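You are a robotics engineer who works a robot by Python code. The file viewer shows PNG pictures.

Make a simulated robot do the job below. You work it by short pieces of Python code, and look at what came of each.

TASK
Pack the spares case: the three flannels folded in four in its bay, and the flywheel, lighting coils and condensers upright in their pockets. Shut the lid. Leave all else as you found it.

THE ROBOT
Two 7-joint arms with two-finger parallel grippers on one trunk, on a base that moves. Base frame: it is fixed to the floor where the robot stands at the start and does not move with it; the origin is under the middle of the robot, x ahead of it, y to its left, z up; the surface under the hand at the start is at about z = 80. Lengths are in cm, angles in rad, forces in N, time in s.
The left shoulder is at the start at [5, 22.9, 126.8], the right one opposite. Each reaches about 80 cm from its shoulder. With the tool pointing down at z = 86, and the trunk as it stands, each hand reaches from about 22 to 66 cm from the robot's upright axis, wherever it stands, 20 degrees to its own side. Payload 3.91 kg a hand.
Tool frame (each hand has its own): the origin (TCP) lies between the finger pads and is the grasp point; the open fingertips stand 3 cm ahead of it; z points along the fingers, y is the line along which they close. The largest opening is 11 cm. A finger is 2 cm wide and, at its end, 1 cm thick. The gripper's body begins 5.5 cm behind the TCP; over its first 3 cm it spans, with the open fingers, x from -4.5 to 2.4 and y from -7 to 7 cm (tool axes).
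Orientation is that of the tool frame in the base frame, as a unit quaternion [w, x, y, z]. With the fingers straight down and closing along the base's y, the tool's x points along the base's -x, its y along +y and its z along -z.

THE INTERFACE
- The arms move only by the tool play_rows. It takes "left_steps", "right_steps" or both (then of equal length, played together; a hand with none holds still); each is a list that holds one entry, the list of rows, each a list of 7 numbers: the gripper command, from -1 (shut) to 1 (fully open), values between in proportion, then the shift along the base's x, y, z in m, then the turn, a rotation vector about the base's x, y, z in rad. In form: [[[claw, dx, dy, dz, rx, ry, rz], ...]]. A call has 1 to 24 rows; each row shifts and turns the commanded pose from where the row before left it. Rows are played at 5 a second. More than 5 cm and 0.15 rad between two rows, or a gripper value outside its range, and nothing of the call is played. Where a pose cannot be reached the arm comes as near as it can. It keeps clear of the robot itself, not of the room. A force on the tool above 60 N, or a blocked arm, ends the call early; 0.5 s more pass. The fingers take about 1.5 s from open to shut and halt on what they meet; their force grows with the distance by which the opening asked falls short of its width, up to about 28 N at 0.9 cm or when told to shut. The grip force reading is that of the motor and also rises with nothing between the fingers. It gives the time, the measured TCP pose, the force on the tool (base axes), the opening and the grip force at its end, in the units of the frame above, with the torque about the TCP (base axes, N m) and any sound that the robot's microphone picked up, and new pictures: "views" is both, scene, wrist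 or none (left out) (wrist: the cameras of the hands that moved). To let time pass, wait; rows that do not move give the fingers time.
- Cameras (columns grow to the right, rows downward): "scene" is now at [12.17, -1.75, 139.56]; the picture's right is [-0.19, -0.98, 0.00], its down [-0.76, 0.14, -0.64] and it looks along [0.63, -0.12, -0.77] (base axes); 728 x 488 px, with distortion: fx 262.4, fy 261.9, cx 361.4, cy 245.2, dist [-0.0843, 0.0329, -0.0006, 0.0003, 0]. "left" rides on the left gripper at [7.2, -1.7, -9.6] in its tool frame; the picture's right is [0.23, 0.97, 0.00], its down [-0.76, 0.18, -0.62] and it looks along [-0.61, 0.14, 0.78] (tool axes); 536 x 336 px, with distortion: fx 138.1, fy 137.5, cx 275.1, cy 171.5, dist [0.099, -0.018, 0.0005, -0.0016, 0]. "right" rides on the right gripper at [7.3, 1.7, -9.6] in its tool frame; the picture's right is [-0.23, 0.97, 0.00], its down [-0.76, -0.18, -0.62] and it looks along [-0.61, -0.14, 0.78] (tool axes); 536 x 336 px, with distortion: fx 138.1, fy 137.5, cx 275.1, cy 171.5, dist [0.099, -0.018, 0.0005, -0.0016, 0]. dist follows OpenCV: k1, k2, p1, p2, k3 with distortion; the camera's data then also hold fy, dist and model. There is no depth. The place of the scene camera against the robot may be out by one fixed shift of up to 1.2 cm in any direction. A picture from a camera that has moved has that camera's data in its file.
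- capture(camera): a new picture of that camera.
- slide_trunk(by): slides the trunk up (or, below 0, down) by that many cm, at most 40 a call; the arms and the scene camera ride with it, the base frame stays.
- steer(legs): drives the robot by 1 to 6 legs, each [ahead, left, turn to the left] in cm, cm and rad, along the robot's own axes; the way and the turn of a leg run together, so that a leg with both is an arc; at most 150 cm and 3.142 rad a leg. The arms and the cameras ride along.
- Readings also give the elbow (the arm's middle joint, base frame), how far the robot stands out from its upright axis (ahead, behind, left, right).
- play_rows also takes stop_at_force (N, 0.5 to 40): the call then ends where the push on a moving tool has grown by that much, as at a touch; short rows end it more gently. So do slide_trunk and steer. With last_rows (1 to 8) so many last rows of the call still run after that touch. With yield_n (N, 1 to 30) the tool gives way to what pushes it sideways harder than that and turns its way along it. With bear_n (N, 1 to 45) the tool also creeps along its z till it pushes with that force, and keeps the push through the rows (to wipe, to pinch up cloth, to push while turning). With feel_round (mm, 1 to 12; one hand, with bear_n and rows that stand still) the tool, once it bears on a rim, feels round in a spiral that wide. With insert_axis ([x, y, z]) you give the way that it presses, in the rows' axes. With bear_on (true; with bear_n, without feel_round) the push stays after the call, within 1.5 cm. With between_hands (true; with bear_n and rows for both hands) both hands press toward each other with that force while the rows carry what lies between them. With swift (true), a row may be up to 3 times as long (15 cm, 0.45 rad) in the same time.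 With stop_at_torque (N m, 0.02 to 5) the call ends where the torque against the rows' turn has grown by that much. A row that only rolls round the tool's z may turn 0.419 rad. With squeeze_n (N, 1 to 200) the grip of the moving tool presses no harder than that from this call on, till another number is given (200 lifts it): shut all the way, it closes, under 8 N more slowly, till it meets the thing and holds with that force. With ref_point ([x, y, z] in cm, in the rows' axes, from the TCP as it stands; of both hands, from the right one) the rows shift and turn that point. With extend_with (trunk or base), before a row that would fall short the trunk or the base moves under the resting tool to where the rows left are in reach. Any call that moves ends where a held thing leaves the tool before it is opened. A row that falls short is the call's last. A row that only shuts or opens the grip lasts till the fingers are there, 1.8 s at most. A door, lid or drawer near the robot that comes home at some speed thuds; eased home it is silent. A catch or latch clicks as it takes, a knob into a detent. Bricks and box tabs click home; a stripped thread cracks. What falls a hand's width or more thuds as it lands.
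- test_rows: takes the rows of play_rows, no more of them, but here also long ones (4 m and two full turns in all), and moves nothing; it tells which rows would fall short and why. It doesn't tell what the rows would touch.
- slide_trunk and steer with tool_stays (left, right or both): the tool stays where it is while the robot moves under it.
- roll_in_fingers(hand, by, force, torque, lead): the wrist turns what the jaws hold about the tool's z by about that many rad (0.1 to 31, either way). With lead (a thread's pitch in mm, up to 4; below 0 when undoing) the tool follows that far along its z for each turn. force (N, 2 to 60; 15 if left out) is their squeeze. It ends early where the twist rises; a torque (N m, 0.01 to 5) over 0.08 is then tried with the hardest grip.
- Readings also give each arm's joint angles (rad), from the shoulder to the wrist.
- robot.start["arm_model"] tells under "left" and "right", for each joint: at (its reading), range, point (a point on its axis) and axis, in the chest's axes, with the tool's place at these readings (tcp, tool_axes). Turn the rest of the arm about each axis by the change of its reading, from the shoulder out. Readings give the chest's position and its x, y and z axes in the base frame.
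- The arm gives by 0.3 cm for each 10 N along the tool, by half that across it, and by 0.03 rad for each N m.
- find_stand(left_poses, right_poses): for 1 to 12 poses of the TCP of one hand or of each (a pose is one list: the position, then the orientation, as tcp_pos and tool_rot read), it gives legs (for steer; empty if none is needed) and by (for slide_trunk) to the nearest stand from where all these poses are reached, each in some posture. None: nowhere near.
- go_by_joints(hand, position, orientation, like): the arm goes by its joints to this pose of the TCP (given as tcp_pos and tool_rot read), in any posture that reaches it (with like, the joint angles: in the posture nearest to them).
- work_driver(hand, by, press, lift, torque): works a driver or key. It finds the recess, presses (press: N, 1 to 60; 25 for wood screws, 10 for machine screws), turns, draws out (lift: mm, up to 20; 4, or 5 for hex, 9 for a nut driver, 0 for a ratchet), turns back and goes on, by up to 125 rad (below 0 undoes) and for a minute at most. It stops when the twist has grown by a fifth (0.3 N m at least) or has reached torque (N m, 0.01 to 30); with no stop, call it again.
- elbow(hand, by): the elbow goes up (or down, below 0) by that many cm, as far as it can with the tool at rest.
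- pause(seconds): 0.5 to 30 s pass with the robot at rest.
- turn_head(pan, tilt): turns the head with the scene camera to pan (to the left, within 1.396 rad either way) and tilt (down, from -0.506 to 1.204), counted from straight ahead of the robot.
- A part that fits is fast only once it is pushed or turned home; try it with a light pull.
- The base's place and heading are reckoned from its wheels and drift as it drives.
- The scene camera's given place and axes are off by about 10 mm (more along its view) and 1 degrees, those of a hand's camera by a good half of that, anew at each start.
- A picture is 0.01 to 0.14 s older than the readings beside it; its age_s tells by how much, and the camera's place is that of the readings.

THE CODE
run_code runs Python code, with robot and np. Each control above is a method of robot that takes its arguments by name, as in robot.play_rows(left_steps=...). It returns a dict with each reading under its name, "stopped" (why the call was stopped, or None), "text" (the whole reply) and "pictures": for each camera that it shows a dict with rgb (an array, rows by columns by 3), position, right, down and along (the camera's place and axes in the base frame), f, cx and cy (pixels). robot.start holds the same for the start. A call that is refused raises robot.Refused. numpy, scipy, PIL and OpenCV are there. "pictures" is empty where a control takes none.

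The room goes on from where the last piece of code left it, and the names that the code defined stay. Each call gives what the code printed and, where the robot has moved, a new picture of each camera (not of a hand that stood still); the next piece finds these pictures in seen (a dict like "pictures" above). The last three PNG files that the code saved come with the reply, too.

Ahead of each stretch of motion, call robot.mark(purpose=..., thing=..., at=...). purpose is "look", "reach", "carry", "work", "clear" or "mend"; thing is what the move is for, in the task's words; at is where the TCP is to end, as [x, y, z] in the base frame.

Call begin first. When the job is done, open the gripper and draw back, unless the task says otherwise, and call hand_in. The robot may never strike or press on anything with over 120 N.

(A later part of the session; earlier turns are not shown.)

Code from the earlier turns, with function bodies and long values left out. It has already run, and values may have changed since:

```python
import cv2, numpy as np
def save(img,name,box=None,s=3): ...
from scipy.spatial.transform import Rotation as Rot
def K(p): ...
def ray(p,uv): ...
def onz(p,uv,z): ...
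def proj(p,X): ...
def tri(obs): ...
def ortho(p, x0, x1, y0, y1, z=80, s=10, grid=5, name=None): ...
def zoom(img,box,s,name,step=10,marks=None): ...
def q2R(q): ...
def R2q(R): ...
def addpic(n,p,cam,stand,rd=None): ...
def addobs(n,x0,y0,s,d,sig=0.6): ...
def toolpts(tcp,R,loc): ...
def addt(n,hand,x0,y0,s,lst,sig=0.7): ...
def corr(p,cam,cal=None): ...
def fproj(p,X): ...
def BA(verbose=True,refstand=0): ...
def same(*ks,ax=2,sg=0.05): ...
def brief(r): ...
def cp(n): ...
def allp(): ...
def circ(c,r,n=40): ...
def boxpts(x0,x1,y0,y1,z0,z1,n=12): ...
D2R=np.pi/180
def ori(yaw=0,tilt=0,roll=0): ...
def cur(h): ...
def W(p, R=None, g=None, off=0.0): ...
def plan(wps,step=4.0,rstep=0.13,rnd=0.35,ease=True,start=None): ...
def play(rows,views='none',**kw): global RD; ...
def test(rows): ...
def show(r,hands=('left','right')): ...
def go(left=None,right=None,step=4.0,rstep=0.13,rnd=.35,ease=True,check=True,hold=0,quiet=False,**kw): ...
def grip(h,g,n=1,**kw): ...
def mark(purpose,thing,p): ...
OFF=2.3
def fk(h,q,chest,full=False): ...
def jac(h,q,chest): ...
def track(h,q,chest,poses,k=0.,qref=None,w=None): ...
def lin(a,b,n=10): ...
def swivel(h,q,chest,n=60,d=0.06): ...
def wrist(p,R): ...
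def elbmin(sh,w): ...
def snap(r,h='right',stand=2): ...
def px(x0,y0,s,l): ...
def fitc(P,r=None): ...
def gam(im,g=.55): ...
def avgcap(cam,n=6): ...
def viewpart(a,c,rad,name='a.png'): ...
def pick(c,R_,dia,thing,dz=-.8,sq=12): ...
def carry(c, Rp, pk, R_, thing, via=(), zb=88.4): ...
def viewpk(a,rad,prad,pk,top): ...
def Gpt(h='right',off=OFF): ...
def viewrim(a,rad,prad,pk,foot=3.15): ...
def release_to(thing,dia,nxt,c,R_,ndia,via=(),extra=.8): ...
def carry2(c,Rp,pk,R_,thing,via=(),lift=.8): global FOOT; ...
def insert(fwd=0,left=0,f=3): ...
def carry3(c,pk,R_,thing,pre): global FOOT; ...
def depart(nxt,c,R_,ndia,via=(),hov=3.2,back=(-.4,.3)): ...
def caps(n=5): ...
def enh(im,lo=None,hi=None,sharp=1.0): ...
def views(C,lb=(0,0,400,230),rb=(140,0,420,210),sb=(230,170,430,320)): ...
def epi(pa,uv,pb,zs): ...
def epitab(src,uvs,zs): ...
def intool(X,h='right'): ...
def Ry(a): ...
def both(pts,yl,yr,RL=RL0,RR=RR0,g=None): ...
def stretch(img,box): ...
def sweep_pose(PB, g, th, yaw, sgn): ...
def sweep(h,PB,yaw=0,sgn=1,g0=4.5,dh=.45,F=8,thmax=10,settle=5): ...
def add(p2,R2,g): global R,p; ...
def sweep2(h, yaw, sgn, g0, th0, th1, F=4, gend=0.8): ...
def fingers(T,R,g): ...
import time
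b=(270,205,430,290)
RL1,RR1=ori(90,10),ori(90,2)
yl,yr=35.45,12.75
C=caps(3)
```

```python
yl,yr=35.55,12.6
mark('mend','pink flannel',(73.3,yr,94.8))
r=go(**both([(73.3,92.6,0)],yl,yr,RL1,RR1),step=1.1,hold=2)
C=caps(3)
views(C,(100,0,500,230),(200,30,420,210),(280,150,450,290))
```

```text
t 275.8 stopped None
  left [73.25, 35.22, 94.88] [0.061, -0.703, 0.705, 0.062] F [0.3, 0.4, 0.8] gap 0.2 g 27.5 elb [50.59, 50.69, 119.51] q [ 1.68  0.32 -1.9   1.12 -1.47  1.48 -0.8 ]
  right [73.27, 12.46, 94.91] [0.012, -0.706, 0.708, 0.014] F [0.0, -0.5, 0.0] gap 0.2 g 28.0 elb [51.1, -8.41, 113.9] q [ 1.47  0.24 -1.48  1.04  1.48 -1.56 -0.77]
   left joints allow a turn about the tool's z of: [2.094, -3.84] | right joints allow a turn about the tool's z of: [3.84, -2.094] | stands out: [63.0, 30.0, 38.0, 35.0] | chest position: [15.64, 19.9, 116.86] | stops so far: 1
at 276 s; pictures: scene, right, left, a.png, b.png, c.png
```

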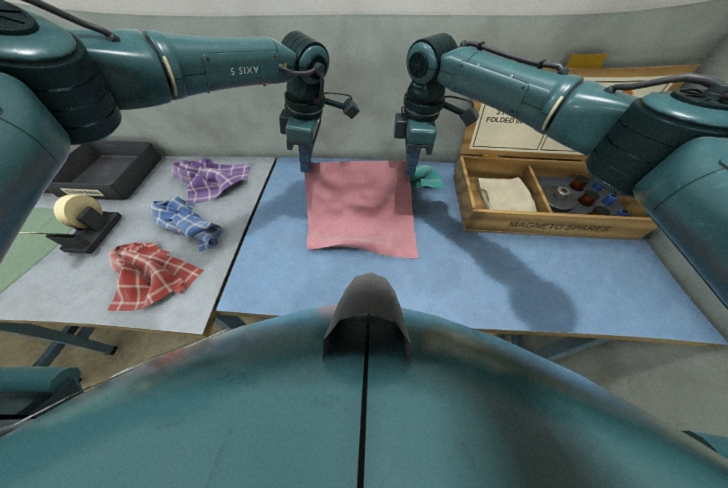

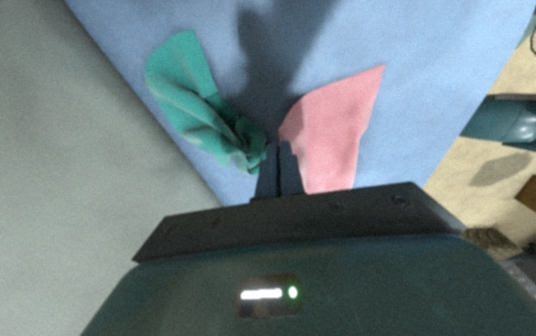

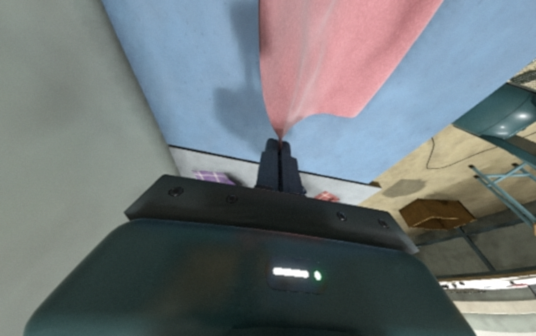

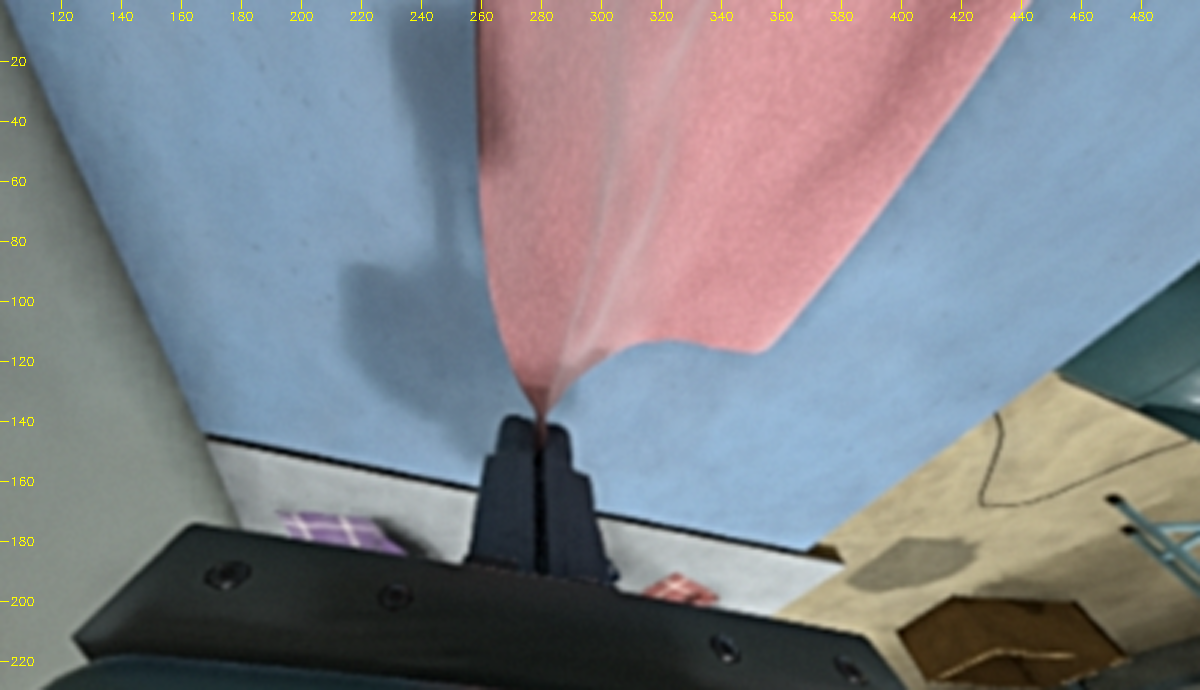

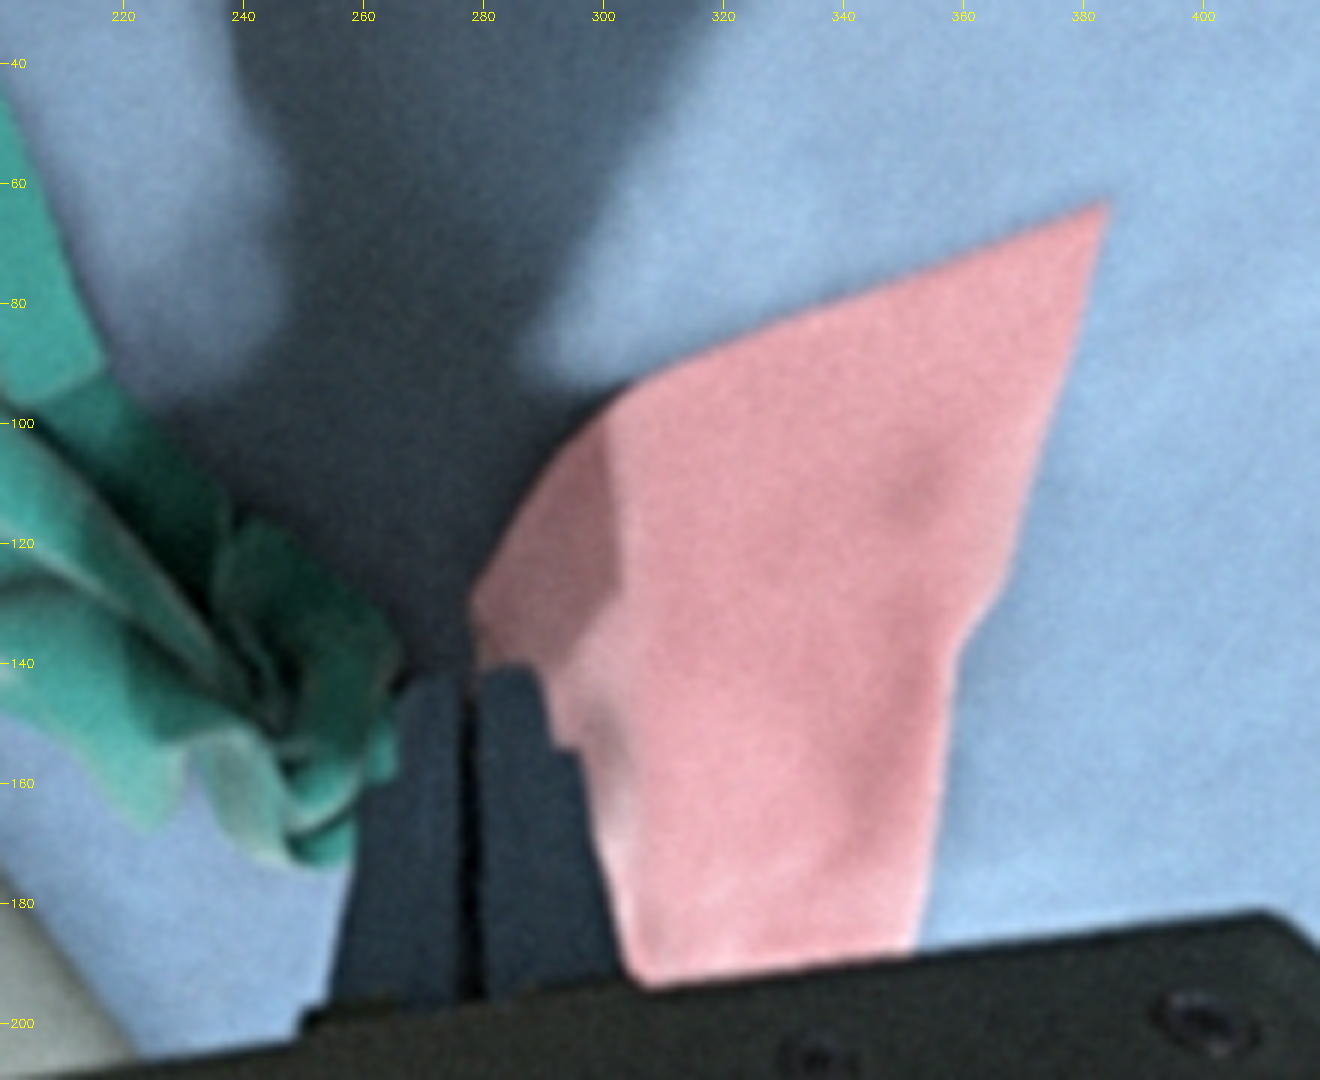

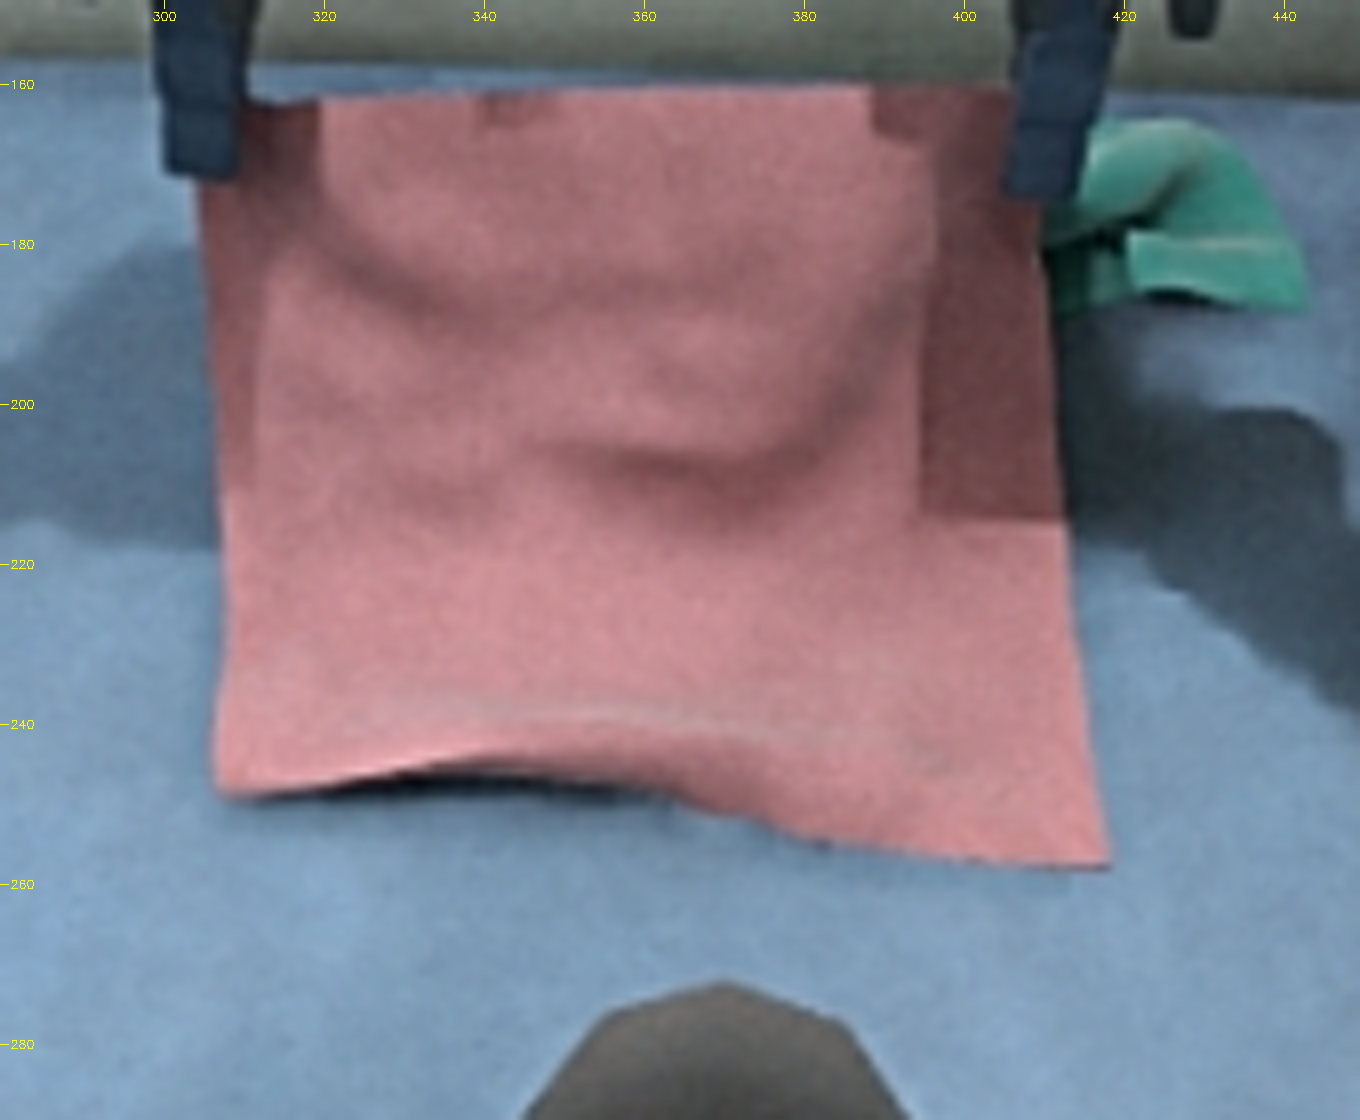

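```python
mark('mend','pink flannel',(75.3,yr,95.2))
r=go(left=[W((75.9,35.5,93.4),RL1,None,OFF)],right=[W((75.0,12.5,92.8),RR1,None,OFF)],step=1.1,hold=2)
C=caps(3)
views(C,(100,0,500,230),(200,30,420,210),(280,150,450,290))
```

```text
t 277.2 stopped None
  left [75.91, 35.07, 95.67] [0.062, -0.704, 0.705, 0.063] F [0.4, 0.1, 0.9] gap 0.2 g 28.5 elb [51.19, 48.2, 119.11] q [ 1.66  0.24 -1.88  0.92 -1.46  1.5  -0.9 ]
  right [74.97, 12.46, 95.12] [0.011, -0.706, 0.708, 0.009] F [0.3, -0.3, -0.3] gap 0.2 g 28.2 elb [51.3, -6.81, 114.18] q [ 1.48  0.18 -1.48  0.92  1.47 -1.56 -0.83]
   left joints allow a turn about the tool's z of: [2.094, -3.84] | right joints allow a turn about the tool's z of: [3.84, -2.094] | stands out: [66.0, 30.0, 35.0, 33.0] | chest position: [15.63, 19.89, 116.86] | stops so far: 1
at 277 s; pictures: scene, right, left, a.png, b.png, c.png
```

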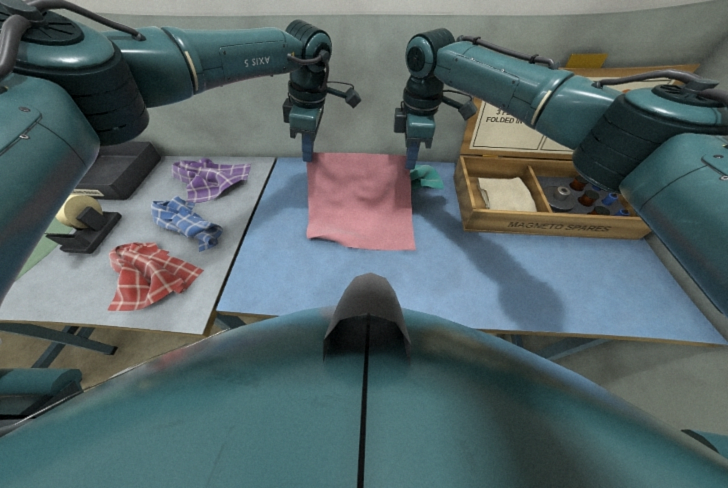

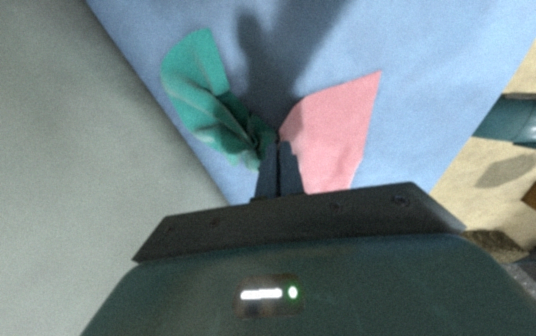

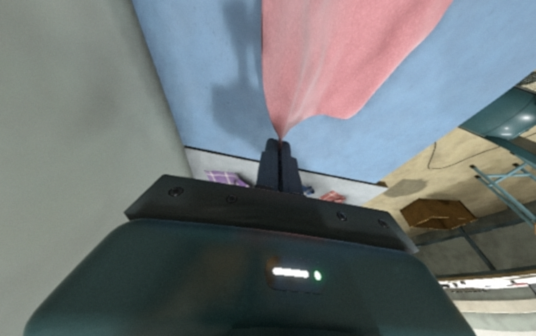

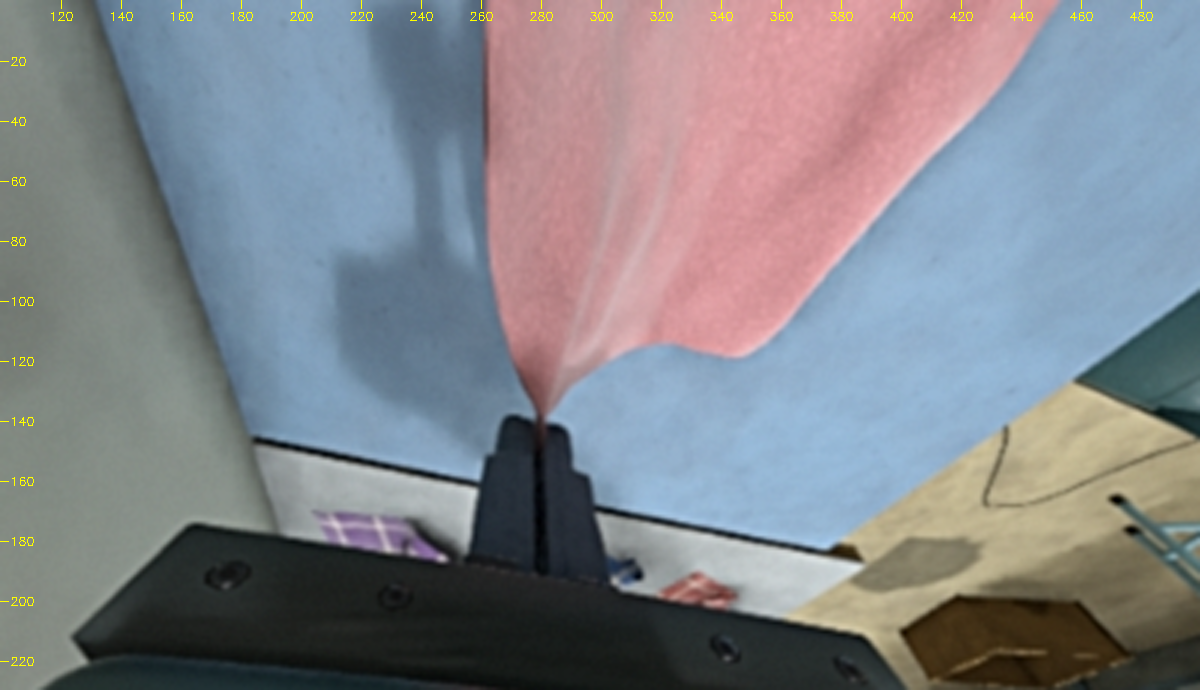

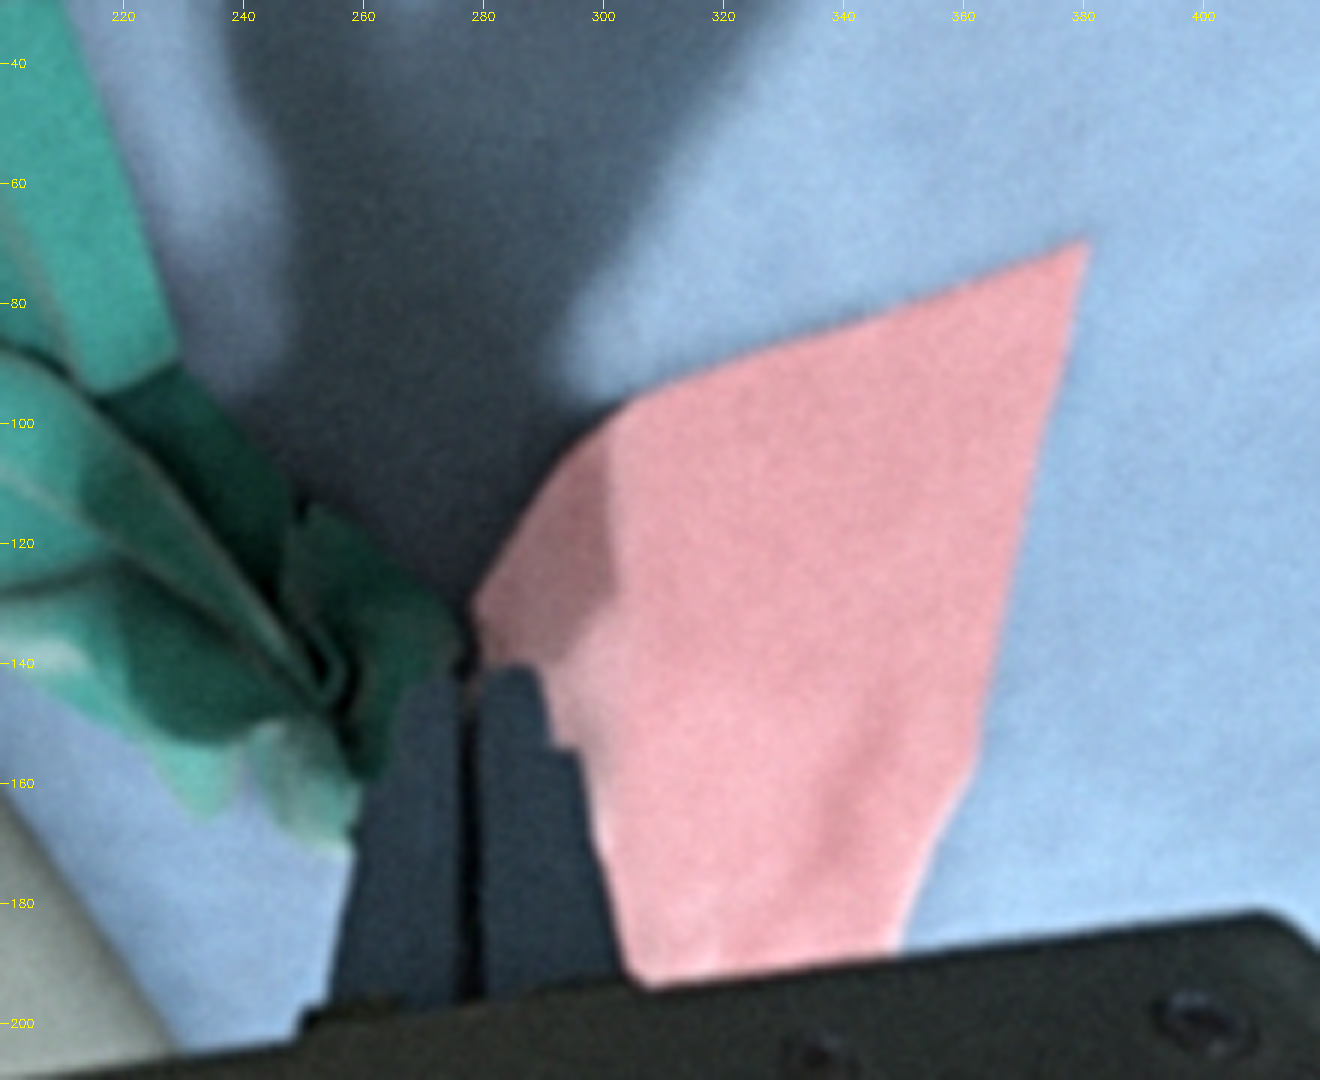

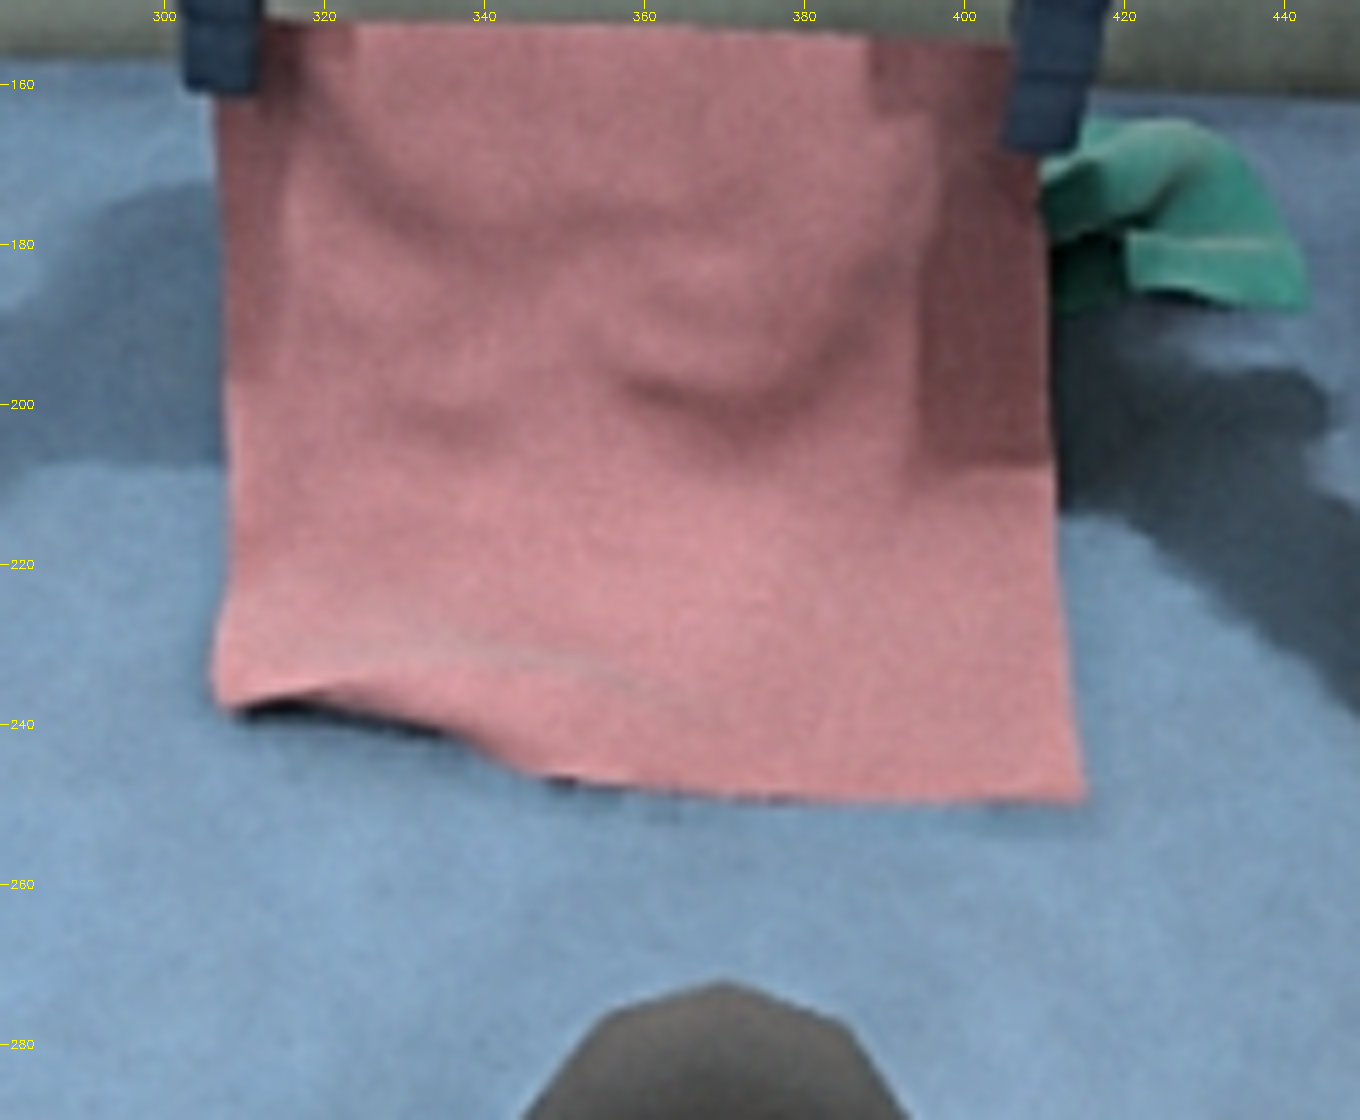

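```python
def Rz(a): return Rot.from_euler('z',a*D2R)
for uv in [(415,249.5),(380,249.5),(350,247),(307,238)]:print(onz(C['scene'],uv,80))
mark('mend','pink flannel',(78.3,33.5,97))
r=go(left=[W((78.8,33.9,94.4),Rz(-7)*Ry(10)*RL1,None,OFF)],right=[W((75.3,11.2,93.0),Rz(-7)*Ry(6)*RR1,None,OFF)],step=1.1,hold=2)
C=caps(3)
views(C,(100,0,500,230),(200,30,420,210),(280,140,450,280))
```

```text
[60.674 10.475 80.   ]
[60.357 18.367 80.   ]
[60.769 25.193 80.   ]
[62.929 35.52  80.   ]
t 278.6 stopped None
  left [78.37, 33.61, 96.66] [0.117, -0.666, 0.737, -0.008] F [0.6, 0.4, 0.7] gap 0.2 g 28.2 elb [50.99, 48.61, 119.79] q [ 1.69  0.25 -1.88  1.   -1.56  1.35 -0.92]
  right [75.09, 11.15, 95.26] [0.048, -0.664, 0.746, -0.025] F [0.1, -0.5, 0.0] gap 0.2 g 27.9 elb [50.79, -9.59, 114.0] q [ 1.47  0.28 -1.48  1.08  1.4  -1.49 -0.65]
   left joints allow a turn about the tool's z of: [2.094, -3.84] | right joints allow a turn about the tool's z of: [3.665, -2.269] | stands out: [67.0, 30.0, 36.0, 36.0] | chest position: [15.64, 19.89, 116.86] | stops so far: 1
at 279 s; pictures: scene, right, left, a.png, b.png, c.png
```

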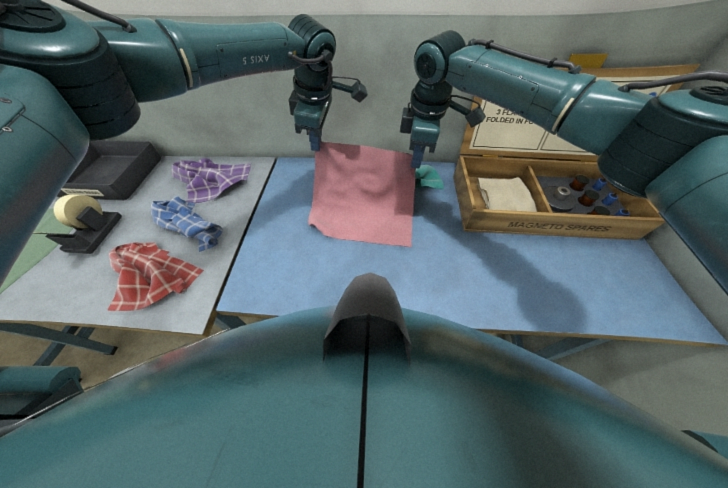

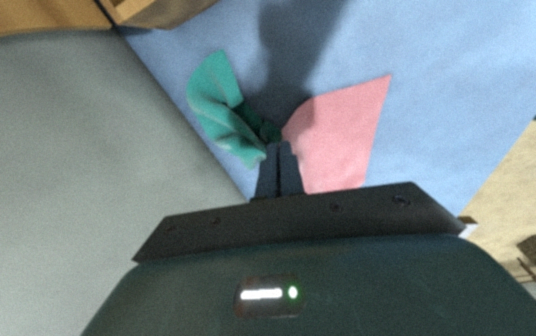

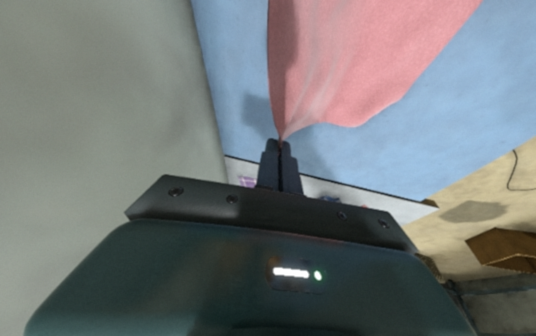

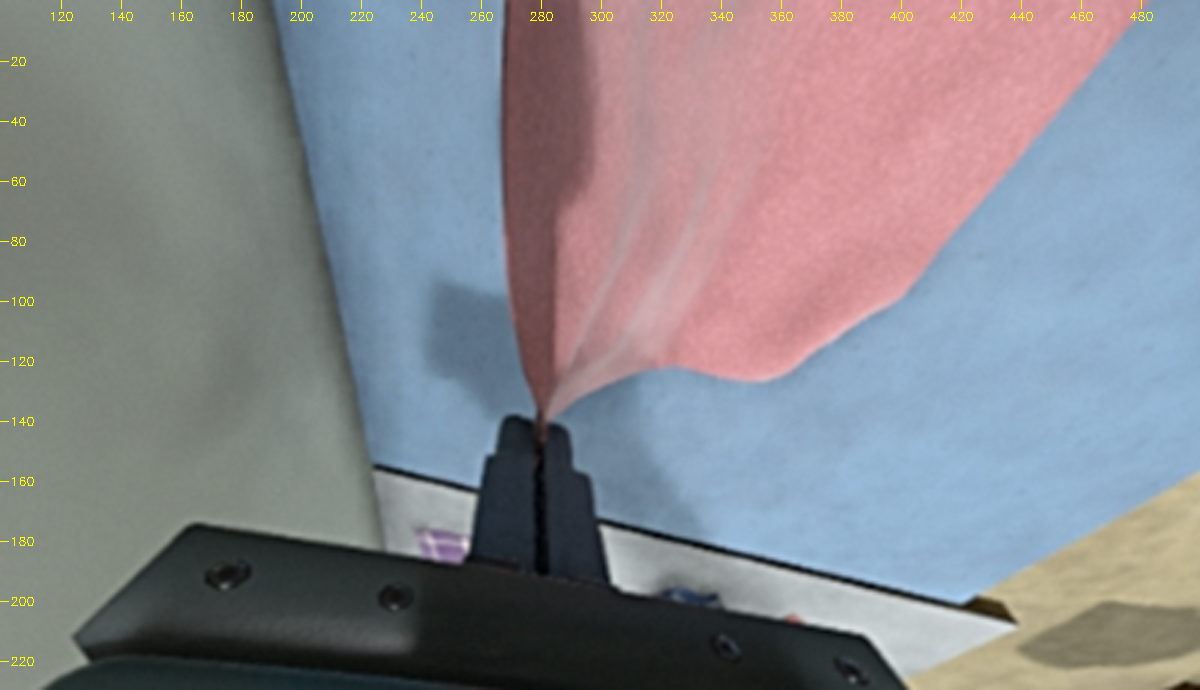

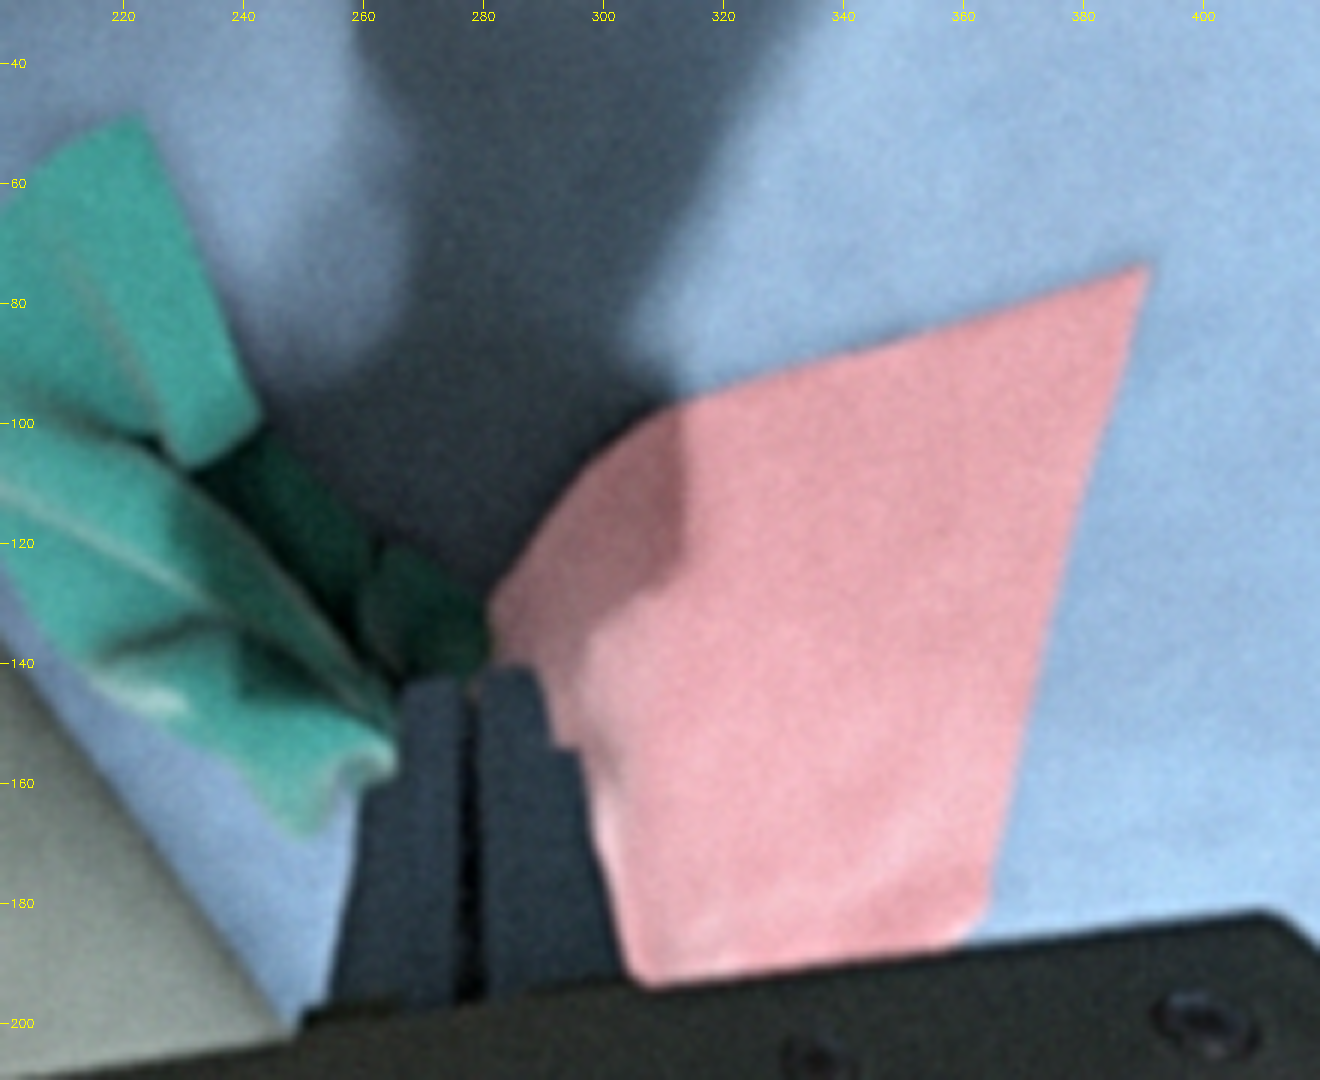

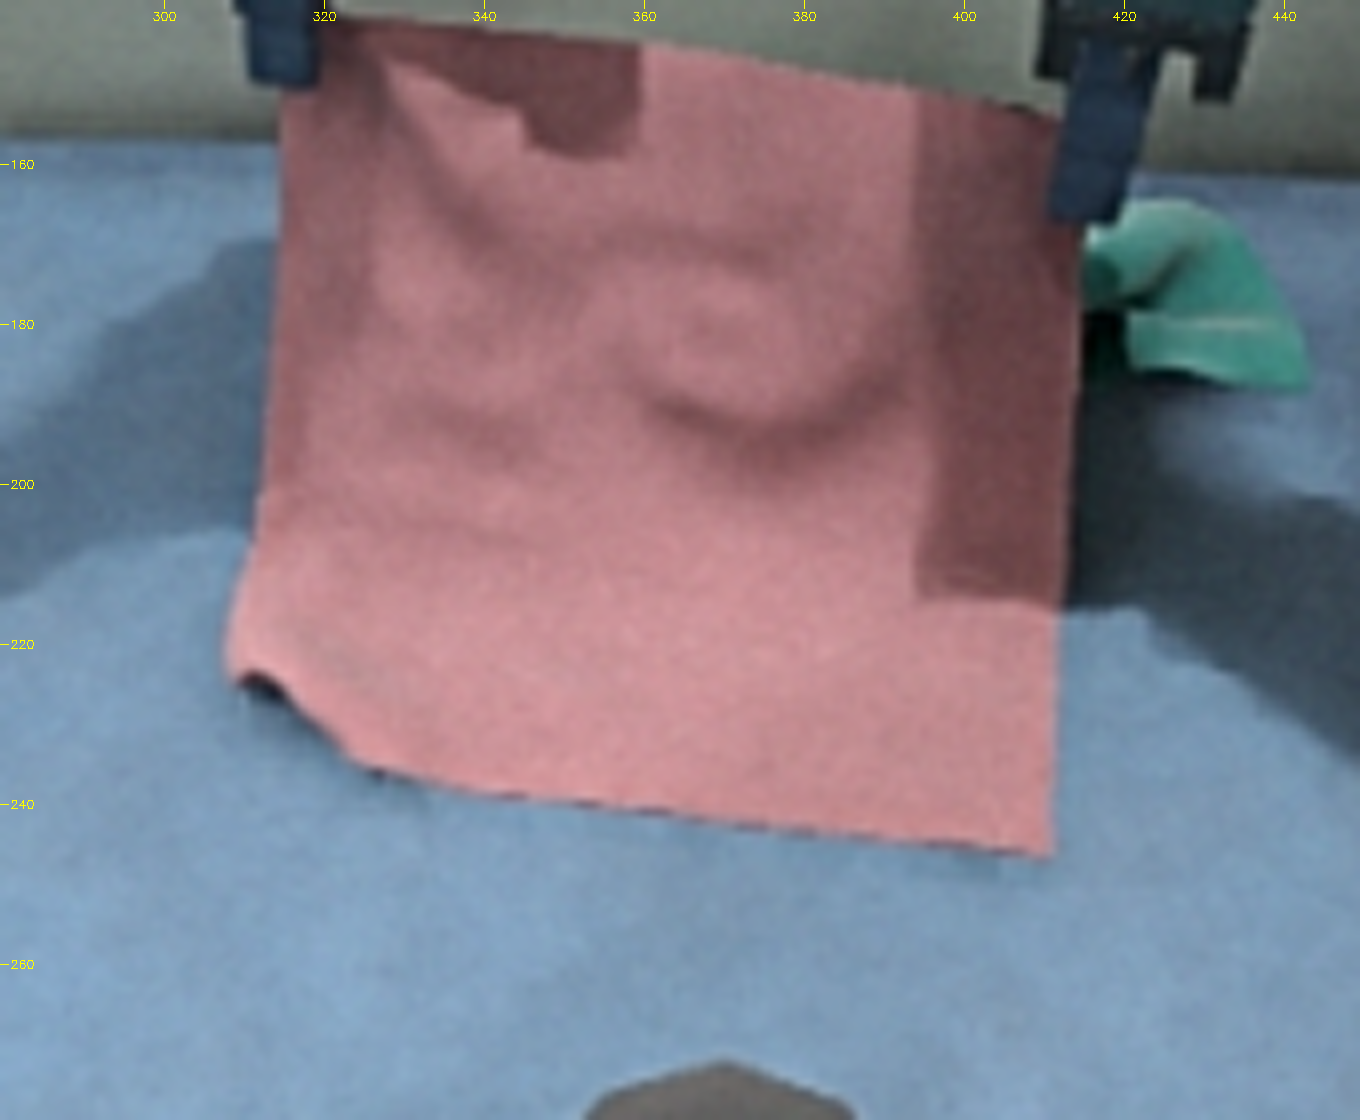

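```python
yl,yr=35.6,12.6
mark('mend','pink flannel',(70,yr,108.8))
r=go(left=[W((71,35,101.5),Rz(-2)*Ry(3)*RL1,None,OFF),W((70,yl,106.3),RL1,None,OFF)],right=[W((70,12.1,101),Rz(-2)*Ry(2)*RR1,None,OFF),W((70,yr,106.3),RR1,None,OFF)],step=[1.8,.9],hold=4)
time.sleep(1.5)
C=caps(2)
views(C,(160,0,400,180),(200,30,420,210),(280,90,450,240))
```

```text
t 282.2 stopped None
  left [70.04, 35.2, 108.49] [0.064, -0.703, 0.706, 0.06] F [0.6, 0.4, 0.8] gap 0.2 g 28.0 elb [48.3, 52.79, 126.8] q [ 1.93  0.39 -1.83  1.27 -1.34  1.69 -0.75]
  right [69.95, 12.51, 108.57] [-0.011, 0.708, -0.706, -0.011] F [0.4, -0.3, -0.3] gap 0.2 g 28.4 elb [50.69, -10.02, 120.2] q [ 1.67  0.29 -1.37  1.2   1.6  -1.79 -0.65]
   left joints allow a turn about the tool's z of: [2.269, -3.84] | right joints allow a turn about the tool's z of: [3.665, -2.269] | stands out: [60.0, 30.0, 40.0, 37.0] | chest position: [15.64, 19.89, 116.83] | stops so far: 1
at 284 s; pictures: scene, right, left, a.png, b.png, c.png
```

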